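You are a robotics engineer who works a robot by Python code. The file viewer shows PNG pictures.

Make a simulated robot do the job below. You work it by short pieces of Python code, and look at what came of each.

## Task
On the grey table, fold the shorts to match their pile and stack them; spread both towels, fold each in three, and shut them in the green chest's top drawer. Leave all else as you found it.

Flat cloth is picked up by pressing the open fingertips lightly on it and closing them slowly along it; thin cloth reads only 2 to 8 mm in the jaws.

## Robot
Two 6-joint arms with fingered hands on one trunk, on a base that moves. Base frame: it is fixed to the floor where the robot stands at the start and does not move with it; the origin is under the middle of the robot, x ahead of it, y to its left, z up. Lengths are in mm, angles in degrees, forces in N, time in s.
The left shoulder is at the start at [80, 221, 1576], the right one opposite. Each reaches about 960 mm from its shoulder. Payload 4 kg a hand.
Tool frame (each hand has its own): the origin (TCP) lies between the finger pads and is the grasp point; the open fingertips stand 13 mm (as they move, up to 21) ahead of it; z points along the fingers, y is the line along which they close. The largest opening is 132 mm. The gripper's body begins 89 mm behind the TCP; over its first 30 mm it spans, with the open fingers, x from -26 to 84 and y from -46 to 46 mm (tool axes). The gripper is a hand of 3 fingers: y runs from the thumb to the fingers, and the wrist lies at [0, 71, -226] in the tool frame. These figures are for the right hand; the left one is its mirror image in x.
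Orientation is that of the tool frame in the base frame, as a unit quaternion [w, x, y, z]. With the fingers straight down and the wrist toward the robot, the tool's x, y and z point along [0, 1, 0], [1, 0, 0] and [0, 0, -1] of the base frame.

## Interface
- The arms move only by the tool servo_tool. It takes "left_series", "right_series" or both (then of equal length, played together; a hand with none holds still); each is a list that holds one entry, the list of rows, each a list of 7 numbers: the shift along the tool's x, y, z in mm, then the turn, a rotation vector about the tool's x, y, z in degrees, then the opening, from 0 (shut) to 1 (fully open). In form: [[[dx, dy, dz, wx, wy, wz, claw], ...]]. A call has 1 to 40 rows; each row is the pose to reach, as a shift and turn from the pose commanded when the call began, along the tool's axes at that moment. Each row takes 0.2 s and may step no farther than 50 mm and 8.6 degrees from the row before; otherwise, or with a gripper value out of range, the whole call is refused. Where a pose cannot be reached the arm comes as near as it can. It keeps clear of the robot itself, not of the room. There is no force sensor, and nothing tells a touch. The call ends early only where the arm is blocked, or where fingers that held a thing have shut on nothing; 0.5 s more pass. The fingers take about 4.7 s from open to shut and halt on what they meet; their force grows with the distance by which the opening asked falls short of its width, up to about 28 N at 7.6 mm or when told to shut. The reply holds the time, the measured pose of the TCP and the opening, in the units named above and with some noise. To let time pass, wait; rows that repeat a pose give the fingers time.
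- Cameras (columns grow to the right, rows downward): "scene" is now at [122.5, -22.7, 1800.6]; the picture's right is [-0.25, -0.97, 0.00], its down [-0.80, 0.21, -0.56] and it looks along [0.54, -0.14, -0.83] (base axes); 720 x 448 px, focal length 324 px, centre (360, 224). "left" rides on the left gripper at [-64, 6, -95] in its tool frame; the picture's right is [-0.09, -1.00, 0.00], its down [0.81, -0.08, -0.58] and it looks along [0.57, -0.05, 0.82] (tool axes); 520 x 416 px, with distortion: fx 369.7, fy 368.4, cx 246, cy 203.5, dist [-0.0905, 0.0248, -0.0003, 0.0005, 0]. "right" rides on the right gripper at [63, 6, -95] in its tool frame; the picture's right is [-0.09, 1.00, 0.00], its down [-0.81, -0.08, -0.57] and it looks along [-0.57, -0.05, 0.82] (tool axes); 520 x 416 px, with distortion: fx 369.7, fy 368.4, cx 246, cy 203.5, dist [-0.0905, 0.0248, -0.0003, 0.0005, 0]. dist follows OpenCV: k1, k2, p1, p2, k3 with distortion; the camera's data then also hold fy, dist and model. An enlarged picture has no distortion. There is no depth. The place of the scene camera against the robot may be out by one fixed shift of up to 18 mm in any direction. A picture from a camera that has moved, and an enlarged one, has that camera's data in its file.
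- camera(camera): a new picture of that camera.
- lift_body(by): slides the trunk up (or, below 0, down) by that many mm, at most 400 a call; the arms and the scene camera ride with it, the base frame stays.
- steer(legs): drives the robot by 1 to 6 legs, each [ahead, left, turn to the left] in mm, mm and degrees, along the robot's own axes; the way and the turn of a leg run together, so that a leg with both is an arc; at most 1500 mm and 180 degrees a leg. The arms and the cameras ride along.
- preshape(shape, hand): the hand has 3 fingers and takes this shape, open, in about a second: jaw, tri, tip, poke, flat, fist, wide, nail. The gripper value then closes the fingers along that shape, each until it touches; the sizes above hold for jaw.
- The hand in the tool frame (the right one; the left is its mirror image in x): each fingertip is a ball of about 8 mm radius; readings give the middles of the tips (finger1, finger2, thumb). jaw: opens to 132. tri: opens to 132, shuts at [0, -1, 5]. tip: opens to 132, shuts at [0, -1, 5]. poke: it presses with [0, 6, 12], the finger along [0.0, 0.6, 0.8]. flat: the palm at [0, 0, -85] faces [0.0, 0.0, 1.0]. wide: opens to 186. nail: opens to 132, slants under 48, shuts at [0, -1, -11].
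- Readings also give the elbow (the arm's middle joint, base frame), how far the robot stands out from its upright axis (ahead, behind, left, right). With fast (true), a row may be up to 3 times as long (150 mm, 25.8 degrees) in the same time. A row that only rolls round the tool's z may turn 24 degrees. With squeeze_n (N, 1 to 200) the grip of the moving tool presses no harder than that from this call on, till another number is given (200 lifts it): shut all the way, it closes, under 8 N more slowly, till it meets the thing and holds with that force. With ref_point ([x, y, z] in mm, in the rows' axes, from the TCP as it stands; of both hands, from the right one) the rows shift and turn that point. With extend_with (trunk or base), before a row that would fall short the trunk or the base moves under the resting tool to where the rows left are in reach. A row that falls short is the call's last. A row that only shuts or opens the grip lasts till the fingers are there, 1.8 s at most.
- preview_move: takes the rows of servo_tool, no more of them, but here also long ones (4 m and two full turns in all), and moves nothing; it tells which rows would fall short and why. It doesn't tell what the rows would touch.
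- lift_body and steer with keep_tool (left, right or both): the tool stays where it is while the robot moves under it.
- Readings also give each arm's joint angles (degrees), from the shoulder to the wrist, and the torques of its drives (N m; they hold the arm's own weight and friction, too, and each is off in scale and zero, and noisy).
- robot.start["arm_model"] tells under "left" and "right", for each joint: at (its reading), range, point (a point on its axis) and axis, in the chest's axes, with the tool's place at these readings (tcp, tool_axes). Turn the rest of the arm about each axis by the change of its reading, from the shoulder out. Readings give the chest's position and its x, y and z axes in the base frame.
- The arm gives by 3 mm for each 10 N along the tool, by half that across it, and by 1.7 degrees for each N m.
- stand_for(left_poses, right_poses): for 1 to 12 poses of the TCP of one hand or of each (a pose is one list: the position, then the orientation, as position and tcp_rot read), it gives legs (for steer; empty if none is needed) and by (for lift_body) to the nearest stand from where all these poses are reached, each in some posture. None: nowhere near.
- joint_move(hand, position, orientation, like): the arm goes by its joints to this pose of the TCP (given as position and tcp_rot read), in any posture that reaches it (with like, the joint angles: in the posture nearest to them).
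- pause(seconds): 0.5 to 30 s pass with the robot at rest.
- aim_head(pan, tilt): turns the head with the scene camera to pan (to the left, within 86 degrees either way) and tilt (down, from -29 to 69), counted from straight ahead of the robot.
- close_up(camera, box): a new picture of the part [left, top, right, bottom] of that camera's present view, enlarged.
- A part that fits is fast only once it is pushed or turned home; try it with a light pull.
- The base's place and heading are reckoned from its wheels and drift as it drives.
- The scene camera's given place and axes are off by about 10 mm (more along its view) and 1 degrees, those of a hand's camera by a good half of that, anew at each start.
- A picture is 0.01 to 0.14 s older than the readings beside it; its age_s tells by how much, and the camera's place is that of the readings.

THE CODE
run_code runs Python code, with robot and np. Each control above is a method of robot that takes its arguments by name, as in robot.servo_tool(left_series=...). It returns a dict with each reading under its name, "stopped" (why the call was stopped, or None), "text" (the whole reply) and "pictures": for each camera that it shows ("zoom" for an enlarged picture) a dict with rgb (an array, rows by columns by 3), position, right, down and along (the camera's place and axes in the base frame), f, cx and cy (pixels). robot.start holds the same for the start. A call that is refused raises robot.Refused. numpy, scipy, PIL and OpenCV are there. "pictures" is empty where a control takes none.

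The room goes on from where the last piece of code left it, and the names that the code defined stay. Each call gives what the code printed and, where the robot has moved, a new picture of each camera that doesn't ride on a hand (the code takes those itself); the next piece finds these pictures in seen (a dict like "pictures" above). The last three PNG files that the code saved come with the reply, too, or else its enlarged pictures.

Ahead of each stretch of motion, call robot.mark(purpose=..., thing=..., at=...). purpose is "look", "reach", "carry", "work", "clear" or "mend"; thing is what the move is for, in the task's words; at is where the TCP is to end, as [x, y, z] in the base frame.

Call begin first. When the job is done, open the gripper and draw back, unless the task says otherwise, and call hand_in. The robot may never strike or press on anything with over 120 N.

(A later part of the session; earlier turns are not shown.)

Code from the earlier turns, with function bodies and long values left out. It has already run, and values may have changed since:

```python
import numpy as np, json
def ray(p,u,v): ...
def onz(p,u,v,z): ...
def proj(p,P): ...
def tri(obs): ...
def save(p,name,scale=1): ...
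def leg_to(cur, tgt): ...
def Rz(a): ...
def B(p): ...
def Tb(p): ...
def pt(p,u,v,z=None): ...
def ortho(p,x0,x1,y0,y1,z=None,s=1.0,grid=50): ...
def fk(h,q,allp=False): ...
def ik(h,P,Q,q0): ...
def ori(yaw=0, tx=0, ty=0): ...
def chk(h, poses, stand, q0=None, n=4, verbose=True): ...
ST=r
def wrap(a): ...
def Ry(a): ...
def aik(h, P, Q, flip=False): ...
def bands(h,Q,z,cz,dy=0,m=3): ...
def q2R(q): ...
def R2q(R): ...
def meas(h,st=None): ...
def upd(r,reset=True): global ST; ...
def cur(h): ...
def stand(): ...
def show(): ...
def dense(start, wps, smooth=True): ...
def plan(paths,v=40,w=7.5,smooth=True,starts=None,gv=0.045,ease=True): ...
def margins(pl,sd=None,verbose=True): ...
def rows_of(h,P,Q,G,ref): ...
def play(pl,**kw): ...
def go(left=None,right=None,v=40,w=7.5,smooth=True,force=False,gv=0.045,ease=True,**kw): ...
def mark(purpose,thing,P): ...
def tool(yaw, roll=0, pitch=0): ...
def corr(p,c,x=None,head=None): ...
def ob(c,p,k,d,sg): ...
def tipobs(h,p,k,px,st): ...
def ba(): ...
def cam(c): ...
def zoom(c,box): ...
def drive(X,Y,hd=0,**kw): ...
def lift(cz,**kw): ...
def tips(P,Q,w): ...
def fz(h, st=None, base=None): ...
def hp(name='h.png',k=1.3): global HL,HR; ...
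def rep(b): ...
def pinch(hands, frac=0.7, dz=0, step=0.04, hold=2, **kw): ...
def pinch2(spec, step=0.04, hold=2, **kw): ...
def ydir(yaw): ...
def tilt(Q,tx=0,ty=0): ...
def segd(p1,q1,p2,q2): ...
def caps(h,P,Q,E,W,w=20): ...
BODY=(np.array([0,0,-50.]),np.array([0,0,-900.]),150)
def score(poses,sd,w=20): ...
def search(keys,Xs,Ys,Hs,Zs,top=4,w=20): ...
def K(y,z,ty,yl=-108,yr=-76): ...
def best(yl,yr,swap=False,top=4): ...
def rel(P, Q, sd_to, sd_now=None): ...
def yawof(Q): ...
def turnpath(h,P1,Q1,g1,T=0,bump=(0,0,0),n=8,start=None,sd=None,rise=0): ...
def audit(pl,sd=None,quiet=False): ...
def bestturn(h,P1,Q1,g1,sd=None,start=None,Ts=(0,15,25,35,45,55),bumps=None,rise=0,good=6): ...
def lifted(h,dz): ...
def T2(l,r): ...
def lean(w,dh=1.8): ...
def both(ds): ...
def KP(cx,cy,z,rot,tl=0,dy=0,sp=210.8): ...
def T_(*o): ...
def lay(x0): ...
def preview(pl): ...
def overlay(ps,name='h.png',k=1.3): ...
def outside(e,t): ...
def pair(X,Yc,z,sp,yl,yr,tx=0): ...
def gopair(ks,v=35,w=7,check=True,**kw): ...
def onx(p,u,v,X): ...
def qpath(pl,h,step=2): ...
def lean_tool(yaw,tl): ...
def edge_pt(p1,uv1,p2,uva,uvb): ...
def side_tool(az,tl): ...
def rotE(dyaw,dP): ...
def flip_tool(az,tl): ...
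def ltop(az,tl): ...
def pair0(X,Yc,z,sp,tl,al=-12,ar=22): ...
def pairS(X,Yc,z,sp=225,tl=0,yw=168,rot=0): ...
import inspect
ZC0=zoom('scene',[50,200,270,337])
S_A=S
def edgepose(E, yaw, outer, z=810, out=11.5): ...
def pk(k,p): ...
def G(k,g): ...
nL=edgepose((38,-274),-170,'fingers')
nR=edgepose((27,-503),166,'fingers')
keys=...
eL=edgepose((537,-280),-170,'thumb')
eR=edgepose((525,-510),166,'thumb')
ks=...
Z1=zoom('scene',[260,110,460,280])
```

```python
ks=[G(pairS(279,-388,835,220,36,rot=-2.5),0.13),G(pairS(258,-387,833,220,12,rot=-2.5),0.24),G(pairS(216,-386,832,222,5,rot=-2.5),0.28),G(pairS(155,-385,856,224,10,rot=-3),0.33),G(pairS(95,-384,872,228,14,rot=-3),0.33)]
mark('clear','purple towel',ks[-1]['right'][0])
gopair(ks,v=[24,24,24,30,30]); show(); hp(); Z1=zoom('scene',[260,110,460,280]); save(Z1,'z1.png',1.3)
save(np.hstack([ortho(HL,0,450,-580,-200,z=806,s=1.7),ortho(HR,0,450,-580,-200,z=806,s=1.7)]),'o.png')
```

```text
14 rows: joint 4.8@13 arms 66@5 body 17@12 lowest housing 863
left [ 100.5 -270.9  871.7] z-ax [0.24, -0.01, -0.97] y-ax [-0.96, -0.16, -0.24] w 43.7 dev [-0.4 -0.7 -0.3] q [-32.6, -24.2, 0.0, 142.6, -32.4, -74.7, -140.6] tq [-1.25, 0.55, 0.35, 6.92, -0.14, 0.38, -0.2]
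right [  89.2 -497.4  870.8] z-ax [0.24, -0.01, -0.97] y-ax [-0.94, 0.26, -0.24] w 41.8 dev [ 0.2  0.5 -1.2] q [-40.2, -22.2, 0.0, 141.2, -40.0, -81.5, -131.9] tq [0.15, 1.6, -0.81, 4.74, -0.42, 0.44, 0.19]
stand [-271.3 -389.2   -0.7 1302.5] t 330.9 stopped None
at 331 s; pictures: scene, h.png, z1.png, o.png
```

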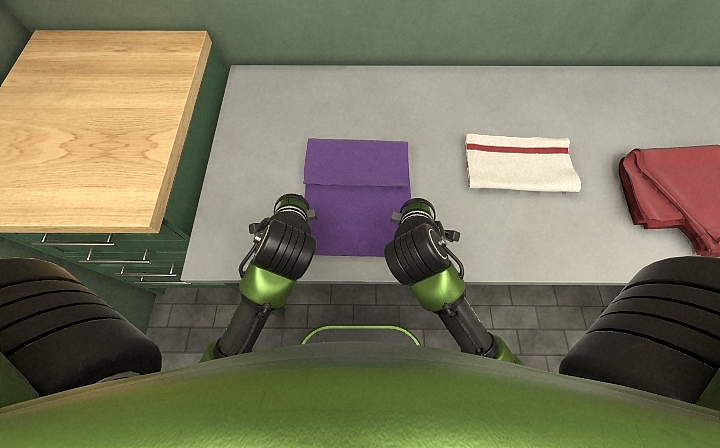

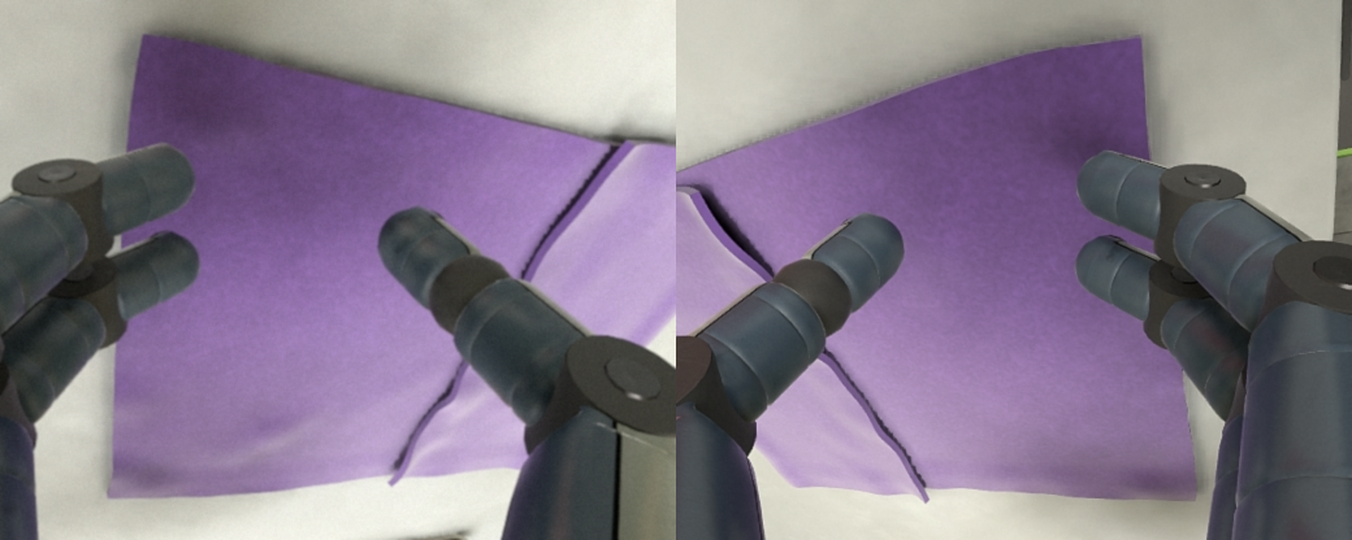

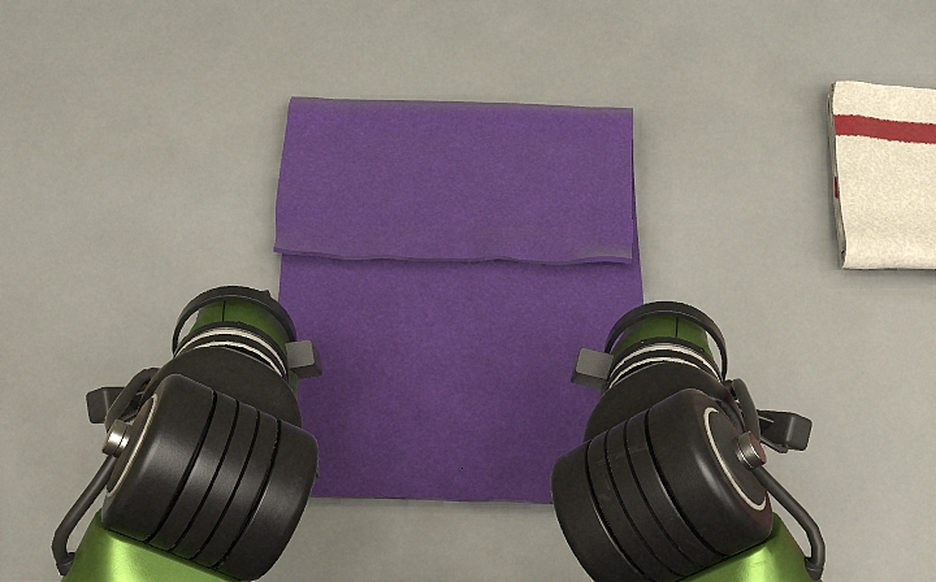

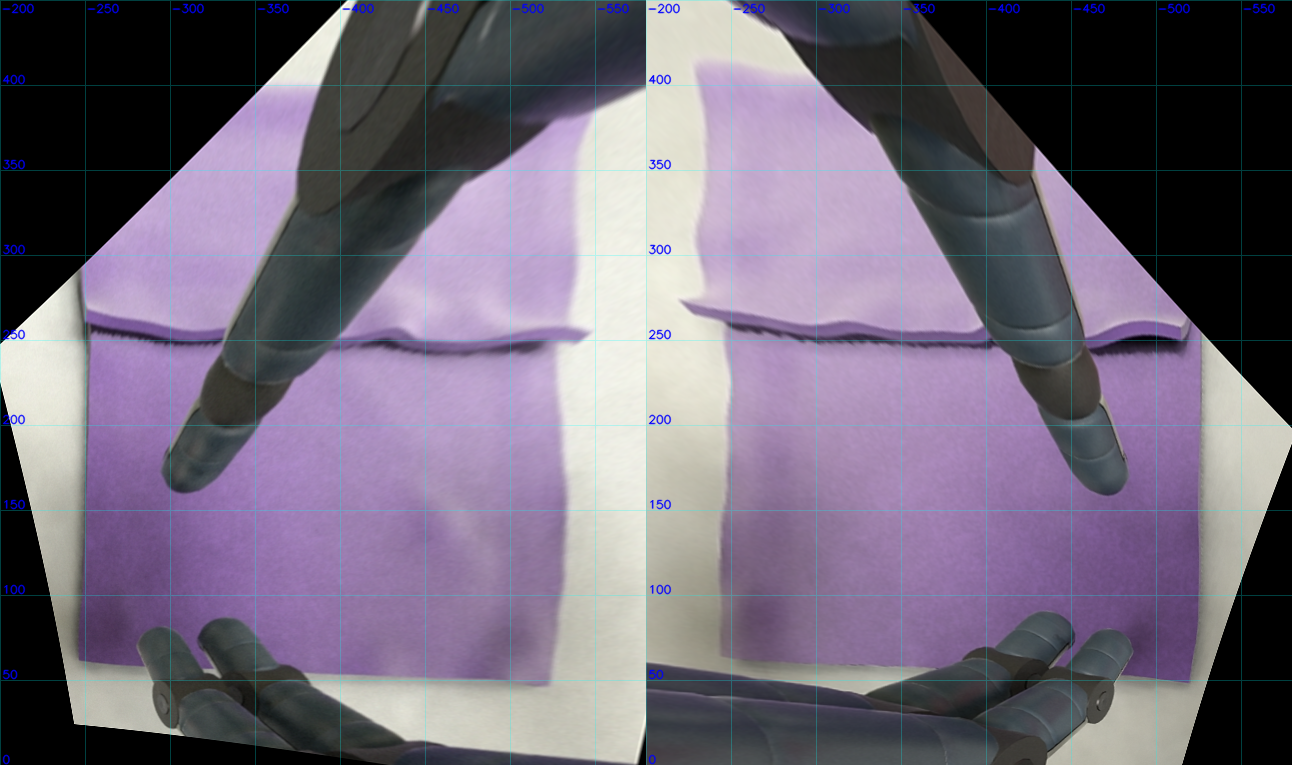

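```python
eL=edgepose((59.5,-272),-171,'fingers'); eR=edgepose((51.5,-494),166,'fingers'); print(eL[0],eR[0])
mark('reach','purple towel',eR[0])
gopair([{'left':(eL[0]+[2,0,24],tilt(eL[1],4)),'right':(eR[0]+[2,0,24],tilt(eR[1],4)),'g':0.33},{'left':eL,'right':eR,'g':0.33}],v=[25,14]); show()
mark('work','purple towel',eR[0]-11*ydir(166))
pinch2({h:dict(frac=-0.6,dh=-2,dz=0) for h in('left','right')}); show(); hp()
Z1=zoom('scene',[260,110,460,280]); save(ortho(Z1,50,480,-600,-180,z=810,s=2),'o.png')
```

```text
[  77.3 -269.2  810. ] [  69.  -498.4  810. ]
5 rows: joint 5.6@0 arms 74@2 body 18@0 lowest housing 868
left [  76.6 -270.1  815.2] z-ax [0.04, 0.01, -1.0] y-ax [-0.99, -0.16, -0.04] w 44.1 dev [-0.6 -0.9  5.2] q [-30.1, -22.8, 0.0, 135.2, -25.9, -79.0, -142.9] tq [-0.5, -1.95, 0.34, 1.58, 0.76, -0.43, -0.14]
right [  69.  -497.7  815.3] z-ax [0.04, -0.01, -1.0] y-ax [-0.97, 0.24, -0.04] w 43.7 dev [-0.   0.7  5.3] q [-35.7, -21.2, 0.0, 134.1, -30.5, -83.4, -135.4] tq [-0.06, -1.26, -0.43, 0.89, 0.33, -0.2, 0.26]
stand [-273.4 -389.1   -0.7 1303. ] t 332.4 stopped None
left [  87.  -268.9  813.1] z-ax [0.08, 0.01, -1.0] y-ax [-0.98, -0.15, -0.08] w 14.8 dev [-1.4 -1.4  3.1] q [-29.9, -23.1, 0.0, 134.5, -27.2, -75.7, -142.2] tq [0.39, -0.15, 0.29, 4.01, -0.34, -0.13, -0.51]
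right [  78.6 -499.2  812.4] z-ax [0.07, -0.01, -1.0] y-ax [-0.97, 0.24, -0.08] w 12.2 dev [-1.3  1.9  2.4] q [-35.7, -21.3, 0.0, 133.2, -32.2, -80.8, -134.7] tq [0.65, -0.24, -0.75, 2.87, -0.59, 0.0, 0.1]
stand [-273.2 -389.2   -0.7 1302.6] t 335.1 stopped None
at 335 s; pictures: scene, h.png, o.png
```

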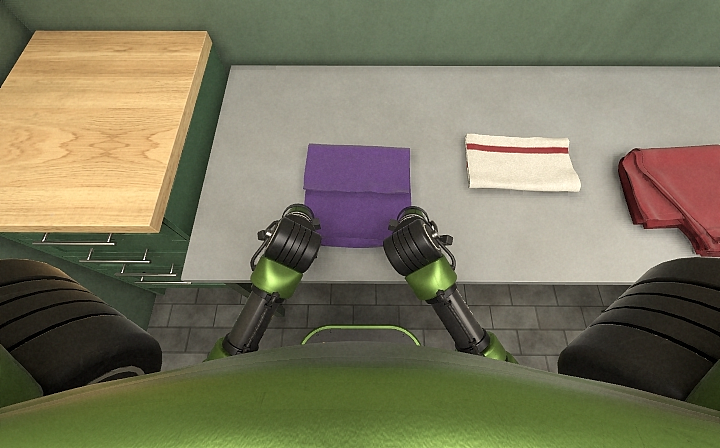

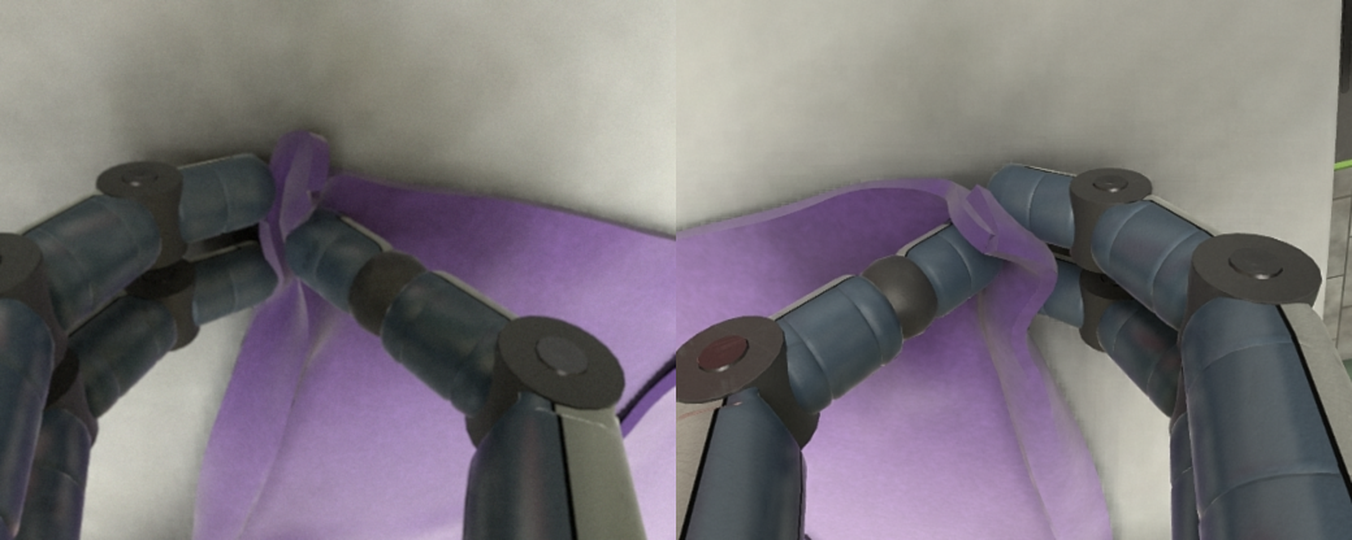

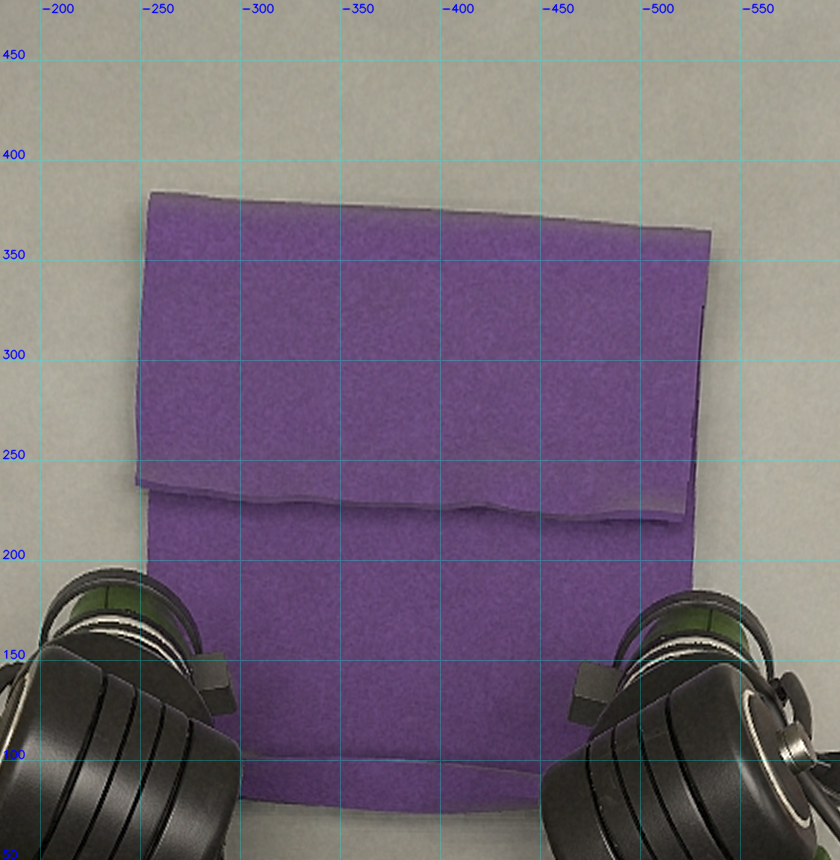

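```python
k2=[G(pairS(96,-384,848,231,4,rot=-2.5),0),G(pairS(138,-385,893,230,2,rot=-3),0),G(pairS(200,-387,914,230,-5,rot=-3.5),0),G(pairS(261,-389,893,230,-20,rot=-3.8),0),G(pairS(302,-390,861,230,-32,rot=-3.8),0),G(pairS(315,-391,840,230,-36,rot=-3.8),0)]
mark('work','purple towel',k2[-1]['right'][0])
gopair(k2,v=[24,28,30,30,26,18]); show(); hp(); Z1=zoom('scene',[260,110,460,280])
save(ortho(Z1,100,480,-600,-180,z=815,s=2),'o.png')
```

```text
14 rows: joint 8.0@10 arms 75@0 body 20@0 lowest housing 875
left [ 322.5 -277.1  839.1] z-ax [-0.59, 0.03, -0.81] y-ax [-0.8, -0.16, 0.58] w 11.8 dev [-0.1 -0.8 -0.9] q [-11.5, 36.8, 0.0, 66.1, -8.2, -100.4, -163.5] tq [-0.43, 15.33, 0.26, 6.69, 0.11, -0.16, -0.23]
right [ 307.5 -505.6  839. ] z-ax [-0.58, 0.04, -0.81] y-ax [-0.78, 0.26, 0.57] w 10.3 dev [ 0.1  0.1 -1. ] q [-12.1, 35.0, 0.0, 69.2, -8.7, -102.6, -157.4] tq [0.17, 13.71, 0.37, 5.09, -0.17, -0.06, 0.18]
stand [-267.6 -389.2   -0.7 1302.5] t 338.4 stopped None
at 338 s; pictures: scene, h.png, o.png
```

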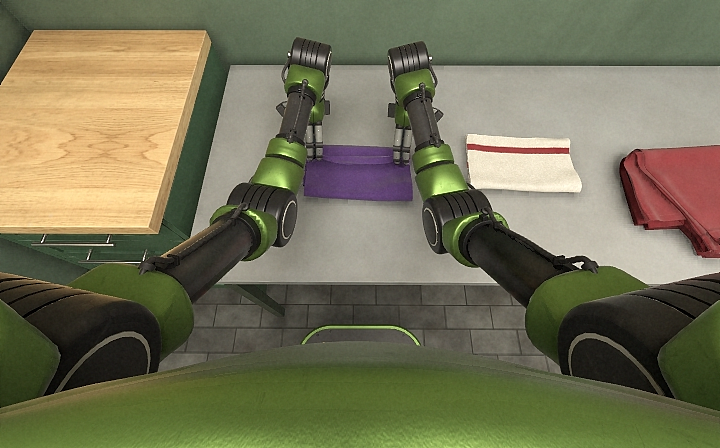

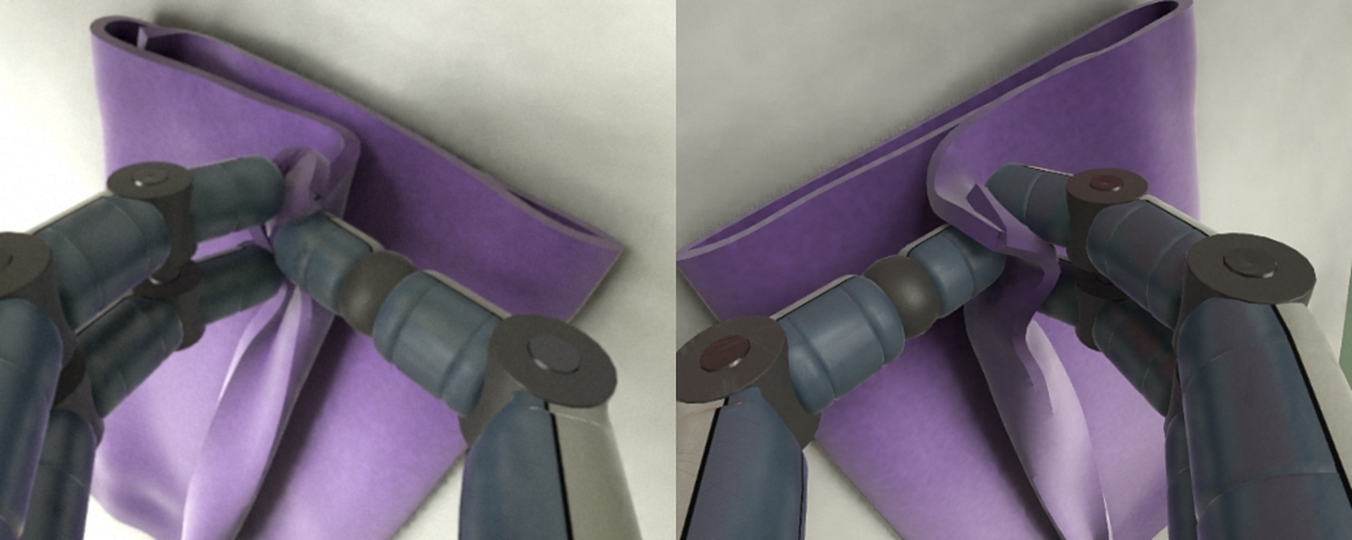

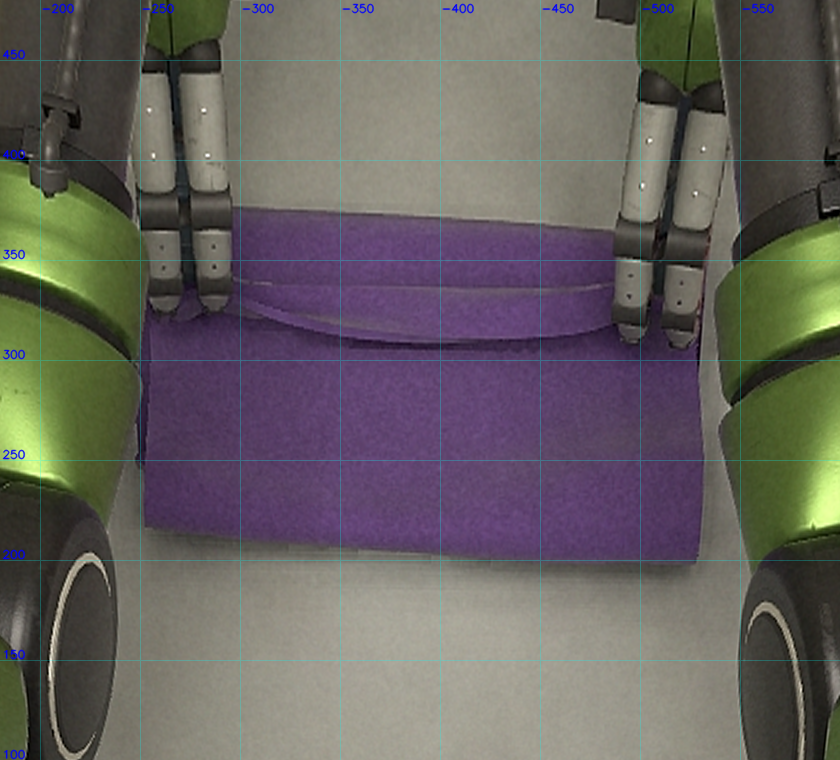

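```python
ks=[G(pairS(321,-391,843,230,-28,rot=-3.8),0.13),G(pairS(340,-392,841,230,-8,rot=-3.8),0.24),G(pairS(388,-394,839,230,-3,rot=-3.8),0.28),G(pairS(405,-392,860,230,0,rot=-3),0.30),G(pairS(400,-386,895,230,5,rot=-2),0.33)]
mark('clear','purple towel',ks[-1]['right'][0])
gopair(ks,v=[24,24,24,28,28]); show(); hp(); Z1=zoom('scene',[260,110,460,280]); save(Z1,'z1.png',1.3)
ZC1=zoom('scene',[0,190,190,308]); save(ZC1,'z2.png',2); S_B=cam('scene')
```

```text
12 rows: joint 8.3@0 arms 77@8 body 99@6 lowest housing 880
left [ 404.4 -271.6  894.2] z-ax [0.08, -0.0, -1.0] y-ax [-0.98, -0.17, -0.08] w 42.2 dev [ 0.4 -0.5 -0.8] q [-12.1, 25.8, 0.0, 93.4, -15.7, -76.8, -159.2] tq [-1.01, 12.85, 0.27, 7.48, 0.1, 0.21, -0.29]
right [ 396.1 -501.6  894.3] z-ax [0.08, 0.0, -1.0] y-ax [-0.97, 0.24, -0.08] w 42.6 dev [ 0.1 -0.6 -0.7] q [-14.9, 26.0, 0.0, 93.1, -19.1, -78.2, -154.3] tq [0.75, 12.08, -0.03, 4.89, -0.17, 0.38, 0.12]
stand [-267.9 -389.2   -0.7 1302.5] t 341.5 stopped None
at 342 s; pictures: scene, h.png, z1.png, z2.png
```

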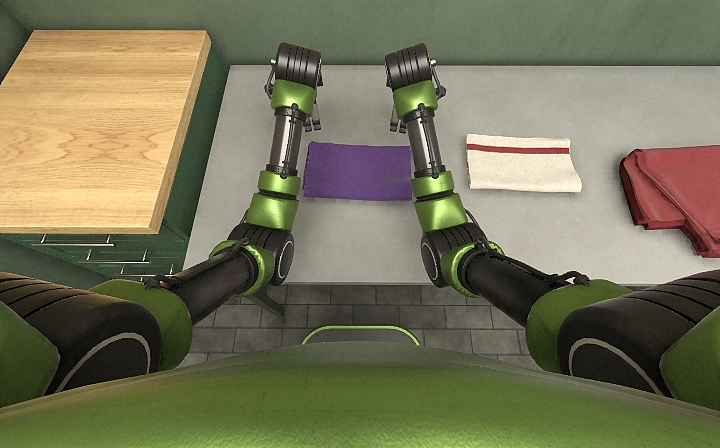

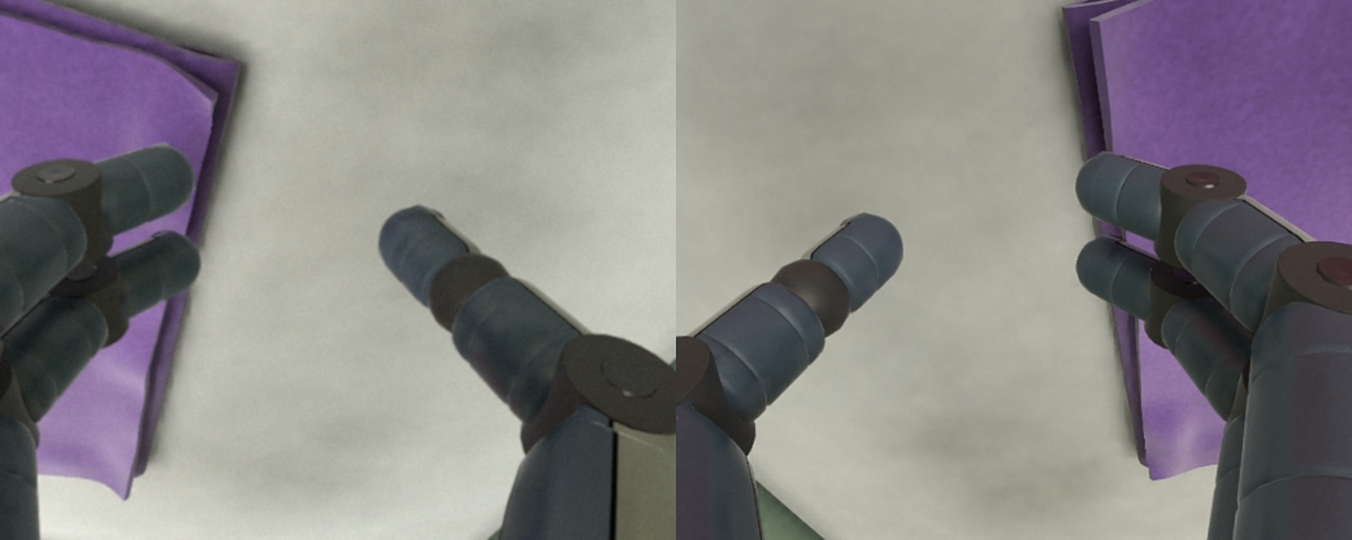

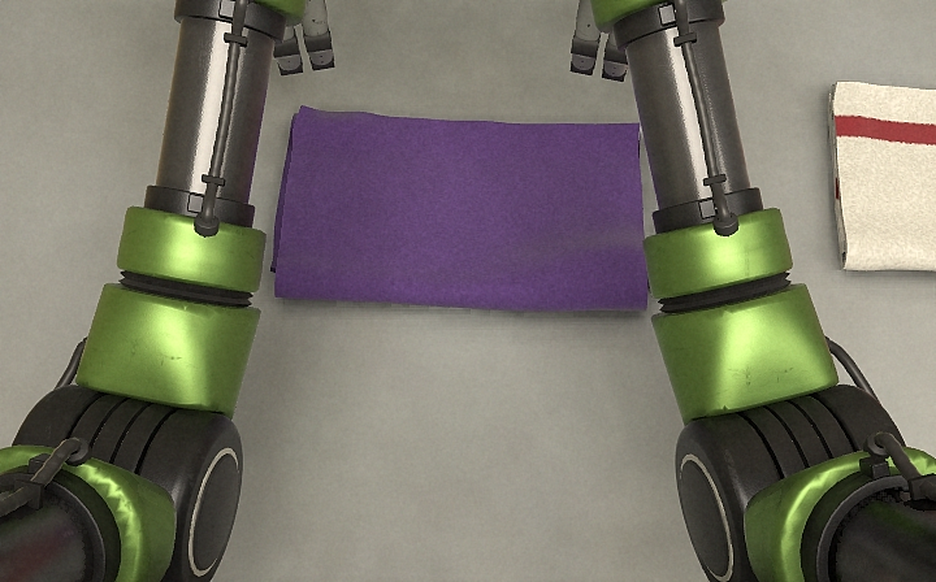

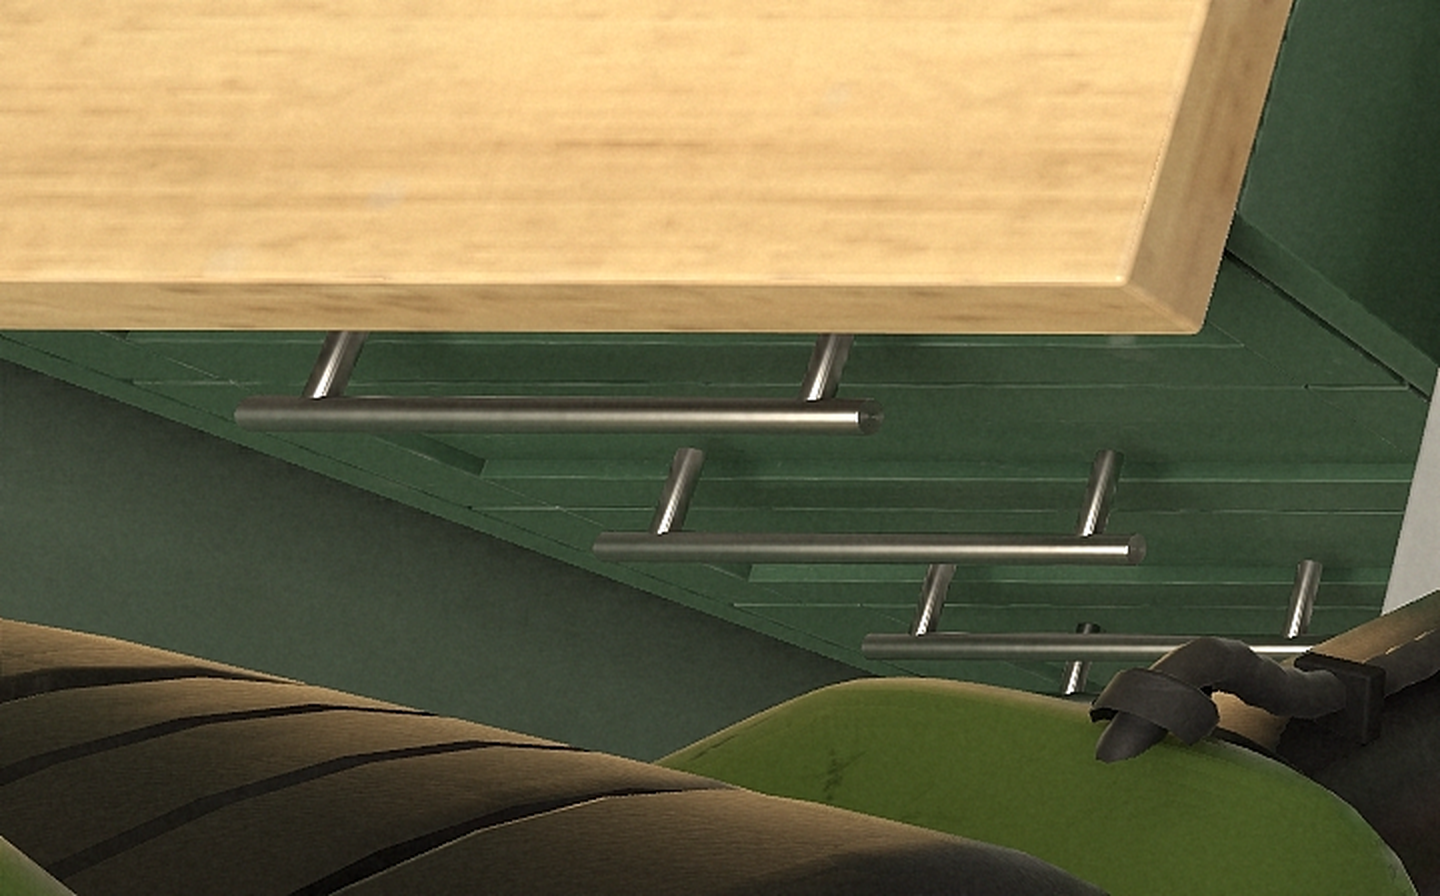

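```python
pts={'top front right':((1157,285),(1127,284)),'top front right bottom':((1184,311),(1196,332)),'h1 right':((944,358),(872,417)),'h1 left':((548,355),(240,413)),'h1 postR':((908,348),(817,399)),'h1 postL':((596,346),(318,398)),
'h2 right':((1061,439),(1136,549)),'h2 left':((711,436),(597,545)),'h2 postR base':((1039,375),(1108,453)),'h2 postL base':((762,373),(689,451)),'h3 left':((841,500),(866,645))}
for n,(a,b) in pts.items(): print(n,T_((ZC0,a[0]/2,a[1]/2),(ZC1,b[0]/2,b[1]/2)))
print('back right',T_((S_A,511/2,181/2),(S_B,206,30)),'back left',T_((S_A,247/2,180/2),(S_B,34,30)))
print('table corner',T_((S_A,541/2,226/2),(S_B,230,65)))
print([pt(ZC0,74/2,276/2,z) for z in (895,930,960)], pt(ZC0,960/2,600/2,0))
print(ST['text'][:1500])
```

```text
top front right (array([ 85.3,  49.3, 918.7]), [3.7, 3.7])
top front right bottom (array([ 84.7,  49.3, 885. ]), [3.6, 3.6])
h1 right (array([ 91.7, 204.6, 798.8]), [3.9, 3.9])
h1 left (array([ 93.3, 403.6, 804. ]), [4.1, 4.1])
h1 postR (array([ 97.4, 223.7, 799.4]), [4.3, 4.3])
h1 postL (array([ 97.9, 380.2, 804.3]), [4.2, 4.2])
h2 right (array([ 91.9, 206.3, 653.2]), [4.0, 4.0])
h2 left (array([ 92.5, 401.1, 663.3]), [4.3, 4.3])
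h2 postR base (array([128.7, 223.4, 658. ]), [3.9, 3.9])
h2 postL base (array([132.1, 385.4, 655.8]), [4.1, 4.1])
h3 left (array([ 93.6, 403.2, 516.6]), [4.0, 4.0])
back right (array([680.9,  31.9, 932.8]), [3.2, 3.2]) back left (array([706.5, 536.4, 918. ]), [5.2, 5.2])
table corner (array([674.9,   4.3, 822.9]), [2.7, 2.7])
[array([ 98.6, 570.3, 895. ]), array([ 85.2, 535.8, 930. ]), array([ 73.6, 506.1, 960. ])] [138.3 576.9   0. ]
t: 341.5
left_position: [965.0, -584.9, 894.2]
left_tcp_rot: [0.02, -0.629, 0.776, -0.037]
left_grip_width: 42.2
left_shape: jaw
left_fingertips: [[-12.2, 29.5, 6.1], [12.3, 29.5, 4.7], [-0.6, -31.4, 4.0]]
left_joint angles: [-12.1, 25.8, 0.0, 93.4, -15.7, -76.8, -159.2]
left_joint torques: [-1.01, 12.85, 0.27, 7.48, 0.1, 0.21, -0.29]
left_elbow: [614.0, -381.0, 981.0]
right_position: [871.4, -795.1, 894.3]
right_tcp_rot: [0.029, -0.453, 0.89, -0.031]
right_grip_width: 42.6
right_shape: jaw
right_fingertips: [[11.9, 29.1, 4.4], [-12.4, 28.7, 4.3], [0.3, -31.6, 4.5]]
right_joint angles: [-14.9, 26.0, 0.0, 93.1, -19.1, -78.2, -154.3]
right_joint torques: [0.75, 12.08, -0.03, 4.89, -0.17, 0.38, 0.12]
right_elbow: [479.0, -703.0, 982.0]
left joints allow a turn about the tool's z of: [10.0, -80.0]
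right joints allow a turn about the tool's z of: [80.0, -10.0]
trunk travel left (down, up): [-555.0, 285.0]
robot x, y, heading: [293.4, -439.6, -22.6]
stands out: [740.0, 290.0, 310.0, 310.0]
chest position: [297.4, -442.9, 1302.5]
chest axes: [[0.9228, -0.3853, -0.0032], [0.3853, 0.9228, 0.0], [0.003, -0.0012, 1.0]]
head pan, tilt: [0.1, 65.9]
at 342 s; pictures: none, as the robot has not moved
```

```python
def hq(tl,az=0): return Rz(az)@tilt(tool(180),tl)
Hc=np.array([97,318,780.])
for tl in (60,75,90):
  print('tilt',tl)
  for sd in [(-560,-200,0,1302),(-560,-100,0,1302),(-560,0,0,1302),(-520,-100,0,1302),(-520,-150,10,1302),(-600,-100,0,1302),(-480,-150,0,1302),(-560,-100,0,1200),(-480,-250,15,1302)]:
    r=[score({'left':(Hc+[dx,0,0],hq(tl))},sd,40) for dx in (-70,12,-100,-200,-330,-390)]
    print('  ',sd,[(int(x[0]),int(x[2])) for x in r], None if r[1][3]['left'] is None else r[1][3]['left'].round(0), None if r[4][3]['left'] is None else r[4][3]['left'].round(0))
print(BODY); print([ (j['range']) for j in robot.start['arm_model']['left']['joints']] if 'joints' in robot.start['arm_model']['left'] else robot.start['arm_model']['left'])
```

```text
tilt 60
   (-560, -200, 0, 1302) [(50, 103), (43, 162), (53, 84), (43, 30), (21, -3), (9, 0)] [ 39.  17.  58. 120. -46.  58.] [ 86. -11.  91. 101. -88.  80.]
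   (-560, -100, 0, 1302) [(45, 38), (37, 96), (47, 18), (47, -45), (23, -91), (5, -64)] [ 28.   7.  72. 126. -35.  54.] [ 84. -25. 102. 101. -86.  76.]
   (-560, 0, 0, 1302) [(27, 9), (20, 56), (30, -4), (37, -53), (26, -169), (2, 108)] [ 15.   1.  79. 143. -25.  37.] [ 78. -39. 109. 104. -82.  67.]
   (-520, -100, 0, 1302) [(48, 12), (41, 67), (50, -7), (44, -69), (11, -76), (-6, 205)] [ 31.   1.  78. 122. -37.  58.] [ 95. -26. 102.  99. -98.  78.]
   (-520, -150, 10, 1302) [(48, 57), (41, 110), (50, 39), (52, -15), (27, -60), (13, -52)] [ 23.  11.  67. 123. -40.  56.] [ 75. -20.  98. 101. -87.  78.]
   (-600, -100, 0, 1302) [(42, 65), (33, 127), (44, 45), (51, -20), (34, -90), (17, -85)] [ 26.  13.  63. 131. -35.  48.] [ 73. -24. 101. 104. -76.  74.]
   (-480, -150, 0, 1302) [(53, 16), (48, 68), (51, 0), (33, -43), (3, -30), (-8, 257)] [ 41.   1.  79. 115. -46.  65.] [ 103.  -17.   97.   98. -105.   81.]
   (-560, -100, 0, 1200) [(43, 27), (55, 83), (39, 8), (30, -58), (23, -108), (5, -74)] [ 28.   5.  92.  99. -28.  85.] [ 84. -29. 121. 100. -83.  92.]
   (-480, -250, 15, 1302) [(53, 113), (42, 163), (54, 98), (43, 56), (23, 32), (13, 37)] [ 29.  19.  55. 118. -51.  60.] [ 75.  -5.  86. 100. -92.  81.]
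tilt 75
   (-560, -200, 0, 1302) [(30, 128), (22, 201), (32, 107), (37, 52), (18, 19), (8, 22)] [ 40.  24.  35. 141. -67.  37.] [ 87.  -7.  77. 115. -96.  70.]
   (-560, -100, 0, 1302) [(22, 55), (15, 118), (25, 34), (34, -27), (19, -68), (4, -47)] [ 29.  11.  55. 148. -56.  32.] [ 85. -22.  88. 115. -96.  67.]
   (-560, 0, 0, 1302) [(7, 19), (2, 71), (9, 3), (19, -48), (20, -142), (9, 107)] [ 15.   4.  64. 162. -49.  19.] [ 81. -35.  95. 116. -95.  59.]
   (-520, -100, 0, 1302) [(26, 28), (18, 85), (28, 9), (38, -49), (9, -56), (2, 206)] [ 32.   5.  63. 145. -56.  36.] [  97.  -22.   88.  111. -106.   71.]
   (-520, -150, 10, 1302) [(26, 75), (19, 135), (28, 57), (37, 2), (19, -37), (6, -29)] [ 24.  15.  49. 145. -60.  35.] [ 76. -16.  84. 115. -96.  69.]
   (-600, -100, 0, 1302) [(19, 84), (12, 156), (21, 62), (30, -3), (28, -67), (14, -63)] [ 26.  19.  44. 152. -58.  28.] [ 74. -21.  88. 119. -86.  63.]
   (-480, -150, 0, 1302) [(33, 35), (26, 89), (36, 19), (28, -21), (2, -11), (0, 258)] [ 42.   4.  64. 137. -62.  44.] [ 105.  -14.   82.  110. -111.   76.]
   (-560, -100, 0, 1200) [(32, 27), (26, 83), (34, 7), (41, -57), (21, -99), (4, -66)] [ 29.   5.  82. 138. -40.  48.] [ 85. -27. 110. 116. -89.  82.]
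   (-480, -250, 15, 1302) [(33, 140), (16, 209), (35, 123), (33, 79), (15, 56), (6, 62)] [ 30.  28.  29. 138. -72.  38.] [ 76.  -2.  71. 113. -99.  71.]
tilt 90
   (-560, -200, 0, 1302) [(-1, -99), (-37, -99), (19, 176), (21, 101), (7, 58), (0, 57)] None [  85.   -1.   58.  127. -107.   61.]
   (-560, -100, 0, 1302) [(9, 103), (-4, -99), (12, 79), (20, 13), (9, -34), (-2, -25)] None [  82.  -16.   72.  128. -106.   59.]
   (-560, 0, 0, 1302) [(-1, 51), (-4, 122), (0, 32), (8, -24), (10, -113), (0, 108)] [ 15.  15.  37. 169. -80.  12.] [  75.  -28.   79.  130. -104.   51.]
   (-520, -100, 0, 1302) [(12, 71), (7, 145), (15, 50), (23, -8), (1, -30), (-7, 205)] [ 31.  16.  36. 157. -84.  24.] [  94.  -16.   72.  124. -114.   65.]
   (-520, -150, 10, 1302) [(13, 128), (-15, -99), (15, 104), (23, 43), (8, 0), (-1, 2)] None [  74.  -10.   67.  128. -106.   60.]
   (-600, -100, 0, 1302) [(7, 143), (-25, -99), (9, 112), (16, 37), (16, -28), (5, -33)] None [ 71. -15.  71. 133. -99.  53.]
   (-480, -150, 0, 1302) [(19, 82), (13, 149), (22, 63), (15, 18), (-4, 15), (-11, 257)] [ 41.  15.  37. 150. -87.  31.] [ 102.   -8.   66.  121. -119.   70.]
   (-560, -100, 0, 1200) [(13, 47), (8, 107), (15, 27), (22, -36), (20, -85), (7, -63)] [ 28.   9.  65. 156. -61.  31.] [ 82. -24.  98. 131. -95.  72.]
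   (-480, -250, 15, 1302) [(-9, -99), (-43, -99), (3, 216), (16, 131), (4, 101), (-2, 105)] None [  74.    5.   51.  125. -111.   62.]
(array([  0.,   0., -50.]), array([   0.,    0., -900.]), 150)
{'at': [2.58, 24.37, 0.0, 46.6, -1.7, -110.81, -2.49], 'range': [[-107.0, 107.0], [-66.0, 124.0], [0.0, 0.0], [2.0, 147.0], [-164.0, 164.0], [-115.0, 115.0], [-172.0, 172.0]], 'point': [[75.0, 220.6, 104.0], [75.3, 220.7, 0.4], [122.0, 222.8, -101.9], [265.4, 229.2, -325.0], [356.6, 233.3, -396.2], [576.5, 243.3, -471.4], [531.8, 243.2, -525.3]], 'axis': [[-0.003, -0.0001, 1.0], [0.0451, -0.999, 0.0], [0.0, 0.0, 0.0], [0.0451, -0.999, 0.0], [-0.9454, -0.0426, 0.3232], [0.0355, -0.999, -0.0281], [0.6388, 0.001, 0.7694]], 'slides': [False, False, False, False, False, False, False], 'tcp': [507.0, 243.2, -697.4], 'tool_axes': [[-0.0021, 1.0, 0.0004], [1.0, 0.0021, 0.0052], [0.0052, 0.0004, -1.0]]}
at 342 s; pictures: none, as the robot has not moved
```

```python
res=[]
for X in (-330,-380,-430,-480,-530):
 for Y in (-330,-280,-230,-180):
  for Hd in (0,10,20,30,40):
    sd=(X,Y,Hd,1302)
    r=[score({'left':(Hc+[dx,0,0],hq(66))},sd,40) for dx in (-70,20,-100,-200,-345,-385)]
    mj=min(x[0] for x in r); cb=min(x[2] for x in r)
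    Pr=Rz(Hd)@[664,-105,0]+[X,Y,0]
    if mj>8 and cb>10: res.append((np.hypot(X+268,Y+389)+Hd*4,sd,round(mj,1),round(cb),Pr[:2].round(0)))
res.sort(key=lambda x:x[0])
for r in res[:14]: print(r)
```

```text
(np.float64(246.58988901172162), (-380, -330, 30, 1302), 8.2, 134, array([248., -89.]))
(np.float64(275.25624189766637), (-430, -280, 20, 1302), 8.3, 74, array([ 230., -152.]))
(np.float64(278.3799488212044), (-480, -280, 10, 1302), 9.7, 74, array([ 192., -268.]))
(np.float64(305.0), (-480, -230, 10, 1302), 8.1, 25, array([ 192., -218.]))
(np.float64(315.25624189766637), (-430, -280, 30, 1302), 14.2, 75, array([198., -39.]))
(np.float64(316.2849960808778), (-380, -280, 40, 1302), 12.8, 85, array([196.,  66.]))
(np.float64(318.3799488212044), (-480, -280, 20, 1302), 13.6, 71, array([ 180., -152.]))
(np.float64(345.0), (-480, -230, 20, 1302), 14.8, 20, array([ 180., -102.]))
(np.float64(346.4718584144391), (-530, -230, 10, 1302), 16.4, 23, array([ 142., -218.]))
(np.float64(346.9911892563233), (-430, -230, 30, 1302), 13.3, 24, array([198.,  11.]))
(np.float64(354.48650338776724), (-380, -230, 40, 1302), 11.8, 36, array([196., 116.]))
(np.float64(385.0), (-480, -230, 30, 1302), 13.4, 24, array([148.,  11.]))
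(np.float64(386.9911892563233), (-430, -230, 40, 1302), 14.7, 35, array([146., 116.]))
at 342 s; pictures: none, as the robot has not moved
```

```python
SD=(-495,-275,11,1302)
pre=(Hc+[-85,-8,22],hq(64))
mark('reach',"green chest's top drawer",pre[0])
drive(SD[0]-5,SD[1],SD[2]); show()
P,Q=cur('left')
path=[((60,0,900),Rz(8)@tilt(tool(-172),22),0.33),((-5,110,885),Rz(4)@tilt(tool(-176),44),0.33),((-10,240,835),hq(60),0.33),(pre[0],pre[1],0.33)]
pl=plan({'left':path},v=40); o=audit(pl); margins(pl)
def boxd(p,lo,hi): return np.linalg.norm(np.maximum(0,np.maximum(np.array(lo)-p,p-np.array(hi))),axis=-1)
OBS={'top':((88,55,862),(700,580,905)),'body':((130,70,0),(700,570,865)),'table':((-14,-1550,765),(690,24,802)),'wall':((-3000,575,0),(3000,900,3000))}
def envd(pl,sd=None,obs=None,skip=()):
    sd=sd or stand(); obs=obs or OBS; Rs=Rz(sd[2]); c=np.array([sd[0],sd[1],sd[3]]); best={n:(1e9,) for n in obs}
    for h,(Ps,Qs,Gs) in pl.items():
        for i,(p,q,g) in enumerate(zip(Ps,Qs,Gs)):
            P1=Rs.T@(p-c); Q1=Rs.T@q; qq,m,E,W=aik(h,P1,Q1)
            if qq is None: continue
            for j,(a,b,r) in enumerate(caps(h,P1,Q1,E,W,g*132)):
                if j in skip: continue
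                pts=(np.linspace(a,b,10))@Rs.T+c
                for n,(lo,hi) in obs.items():
                    d=boxd(pts,lo,hi).min()-r
                    if d<best[n][0]: best[n]=(round(d),h,i,j)
    print(best); return best
e=envd(pl)
```

```text
drive [-216.  133.   12.] None [-499.9 -272.6   10.6 1302.5] [-502.6 -273.3    0. ]
left [136.1 -24.7 893.8] z-ax [0.08, 0.02, -1.0] y-ax [-0.93, -0.36, -0.08] w 42.2 dev None q [-12.1, 25.8, 0.0, 93.3, -15.7, -76.8, -159.2] tq [-0.86, 12.82, 0.3, 7.6, 0.09, 0.22, -0.27]
right [ 173.6 -251.2  893.7] z-ax [0.09, 0.01, -1.0] y-ax [-1.0, 0.05, -0.08] w 42.6 dev None q [-15.1, 26.0, 0.0, 93.0, -19.5, -77.9, -154.2] tq [0.16, 12.05, -0.57, 5.28, -0.14, 0.49, 0.15]
stand [-499.9 -272.6   10.6 1302.5] t 344.1 stopped None
13 rows: joint -7.8@4 arms 80@0 body 2@6 lowest housing 775
left 13 rows; min margin -7.8 at row 4 [ 16.3  50.6 894.8] [   2.   -8.  124.    3.  -43. -180.] end q [ 44.   9.  70. 114. -60.  68.] JUMP
{'top': (26, 'left', 3, 10), 'body': (74, 'left', 2, 10), 'table': (57, 'left', 4, 8), 'wall': (178, 'left', 12, 6)}
at 344 s; pictures: scene
```

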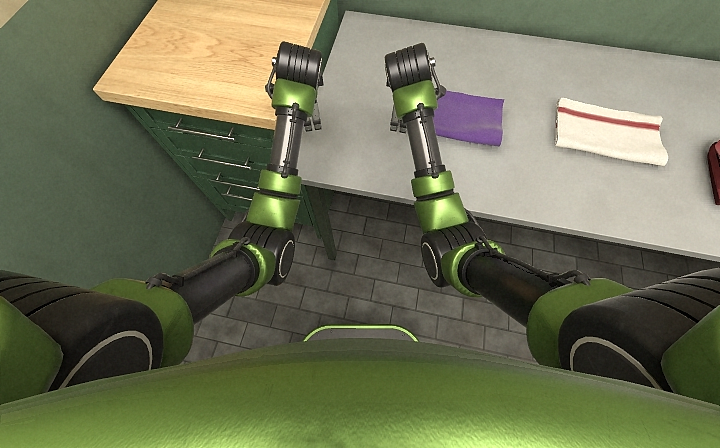

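```python
ZC2=zoom('scene',[80,60,290,191]); save(ZC2,'z2.png',2); S_C=cam('scene')
def hq0(tl,az=0): return Rz(az)@tilt(tool(0),tl)
sd=stand()
for tl in (70,80,88):
  for az in (0,10):
    r=[score({'left':(Hc+[dx,0,0],hq0(tl,az))},sd,40) for dx in (-70,20,-100,-200,-345,-385)]
    print(tl,az,[(int(x[0]),int(x[2])) for x in r], [None if r[i][3]['left'] is None else r[i][3]['left'].round(0).tolist() for i in (0,1,4)])
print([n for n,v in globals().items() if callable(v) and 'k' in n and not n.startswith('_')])
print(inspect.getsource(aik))
```

```text
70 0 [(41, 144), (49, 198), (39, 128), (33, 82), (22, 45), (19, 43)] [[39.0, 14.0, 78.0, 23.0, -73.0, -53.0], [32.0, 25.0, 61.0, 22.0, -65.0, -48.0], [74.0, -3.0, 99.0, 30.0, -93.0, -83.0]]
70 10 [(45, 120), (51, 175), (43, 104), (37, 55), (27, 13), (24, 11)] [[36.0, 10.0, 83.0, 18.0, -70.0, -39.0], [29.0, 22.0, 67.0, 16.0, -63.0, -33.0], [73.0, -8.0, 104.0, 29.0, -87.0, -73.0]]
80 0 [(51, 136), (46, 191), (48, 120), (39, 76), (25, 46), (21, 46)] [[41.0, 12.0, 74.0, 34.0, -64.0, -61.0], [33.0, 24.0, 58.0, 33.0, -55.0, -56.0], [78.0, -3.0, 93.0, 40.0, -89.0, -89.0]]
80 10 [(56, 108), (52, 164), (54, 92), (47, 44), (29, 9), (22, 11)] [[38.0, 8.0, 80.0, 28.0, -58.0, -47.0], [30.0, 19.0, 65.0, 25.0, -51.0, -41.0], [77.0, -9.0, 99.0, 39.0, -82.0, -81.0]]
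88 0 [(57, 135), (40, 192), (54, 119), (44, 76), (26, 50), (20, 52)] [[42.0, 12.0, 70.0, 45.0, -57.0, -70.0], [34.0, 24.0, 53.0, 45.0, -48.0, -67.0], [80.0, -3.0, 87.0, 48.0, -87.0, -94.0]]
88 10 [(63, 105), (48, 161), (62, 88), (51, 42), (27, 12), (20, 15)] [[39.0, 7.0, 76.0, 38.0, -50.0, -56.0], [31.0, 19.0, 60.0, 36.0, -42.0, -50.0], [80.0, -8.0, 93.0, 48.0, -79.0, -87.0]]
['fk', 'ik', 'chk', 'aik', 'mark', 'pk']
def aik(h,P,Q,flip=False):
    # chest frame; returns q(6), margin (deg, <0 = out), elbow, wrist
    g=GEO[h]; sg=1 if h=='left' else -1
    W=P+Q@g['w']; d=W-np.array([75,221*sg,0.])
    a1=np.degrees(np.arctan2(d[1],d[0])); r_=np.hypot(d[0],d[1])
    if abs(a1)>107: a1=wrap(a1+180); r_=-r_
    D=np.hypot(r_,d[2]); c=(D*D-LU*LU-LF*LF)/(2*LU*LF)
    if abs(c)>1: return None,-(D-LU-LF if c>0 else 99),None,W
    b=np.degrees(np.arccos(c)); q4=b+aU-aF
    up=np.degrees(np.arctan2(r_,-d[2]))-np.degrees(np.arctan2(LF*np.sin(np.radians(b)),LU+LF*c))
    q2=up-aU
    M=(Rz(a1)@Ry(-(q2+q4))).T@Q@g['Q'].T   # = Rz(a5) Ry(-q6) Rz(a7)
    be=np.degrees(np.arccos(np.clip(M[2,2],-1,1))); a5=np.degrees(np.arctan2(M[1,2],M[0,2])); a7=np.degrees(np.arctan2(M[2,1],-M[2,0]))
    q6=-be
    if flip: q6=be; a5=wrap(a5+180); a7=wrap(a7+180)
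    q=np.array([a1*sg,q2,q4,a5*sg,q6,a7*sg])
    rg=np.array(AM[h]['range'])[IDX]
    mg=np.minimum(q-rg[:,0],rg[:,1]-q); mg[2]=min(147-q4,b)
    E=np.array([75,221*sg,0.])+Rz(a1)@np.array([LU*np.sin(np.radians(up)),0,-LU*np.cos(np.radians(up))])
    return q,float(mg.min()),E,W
at 344 s; pictures: z2.png
```

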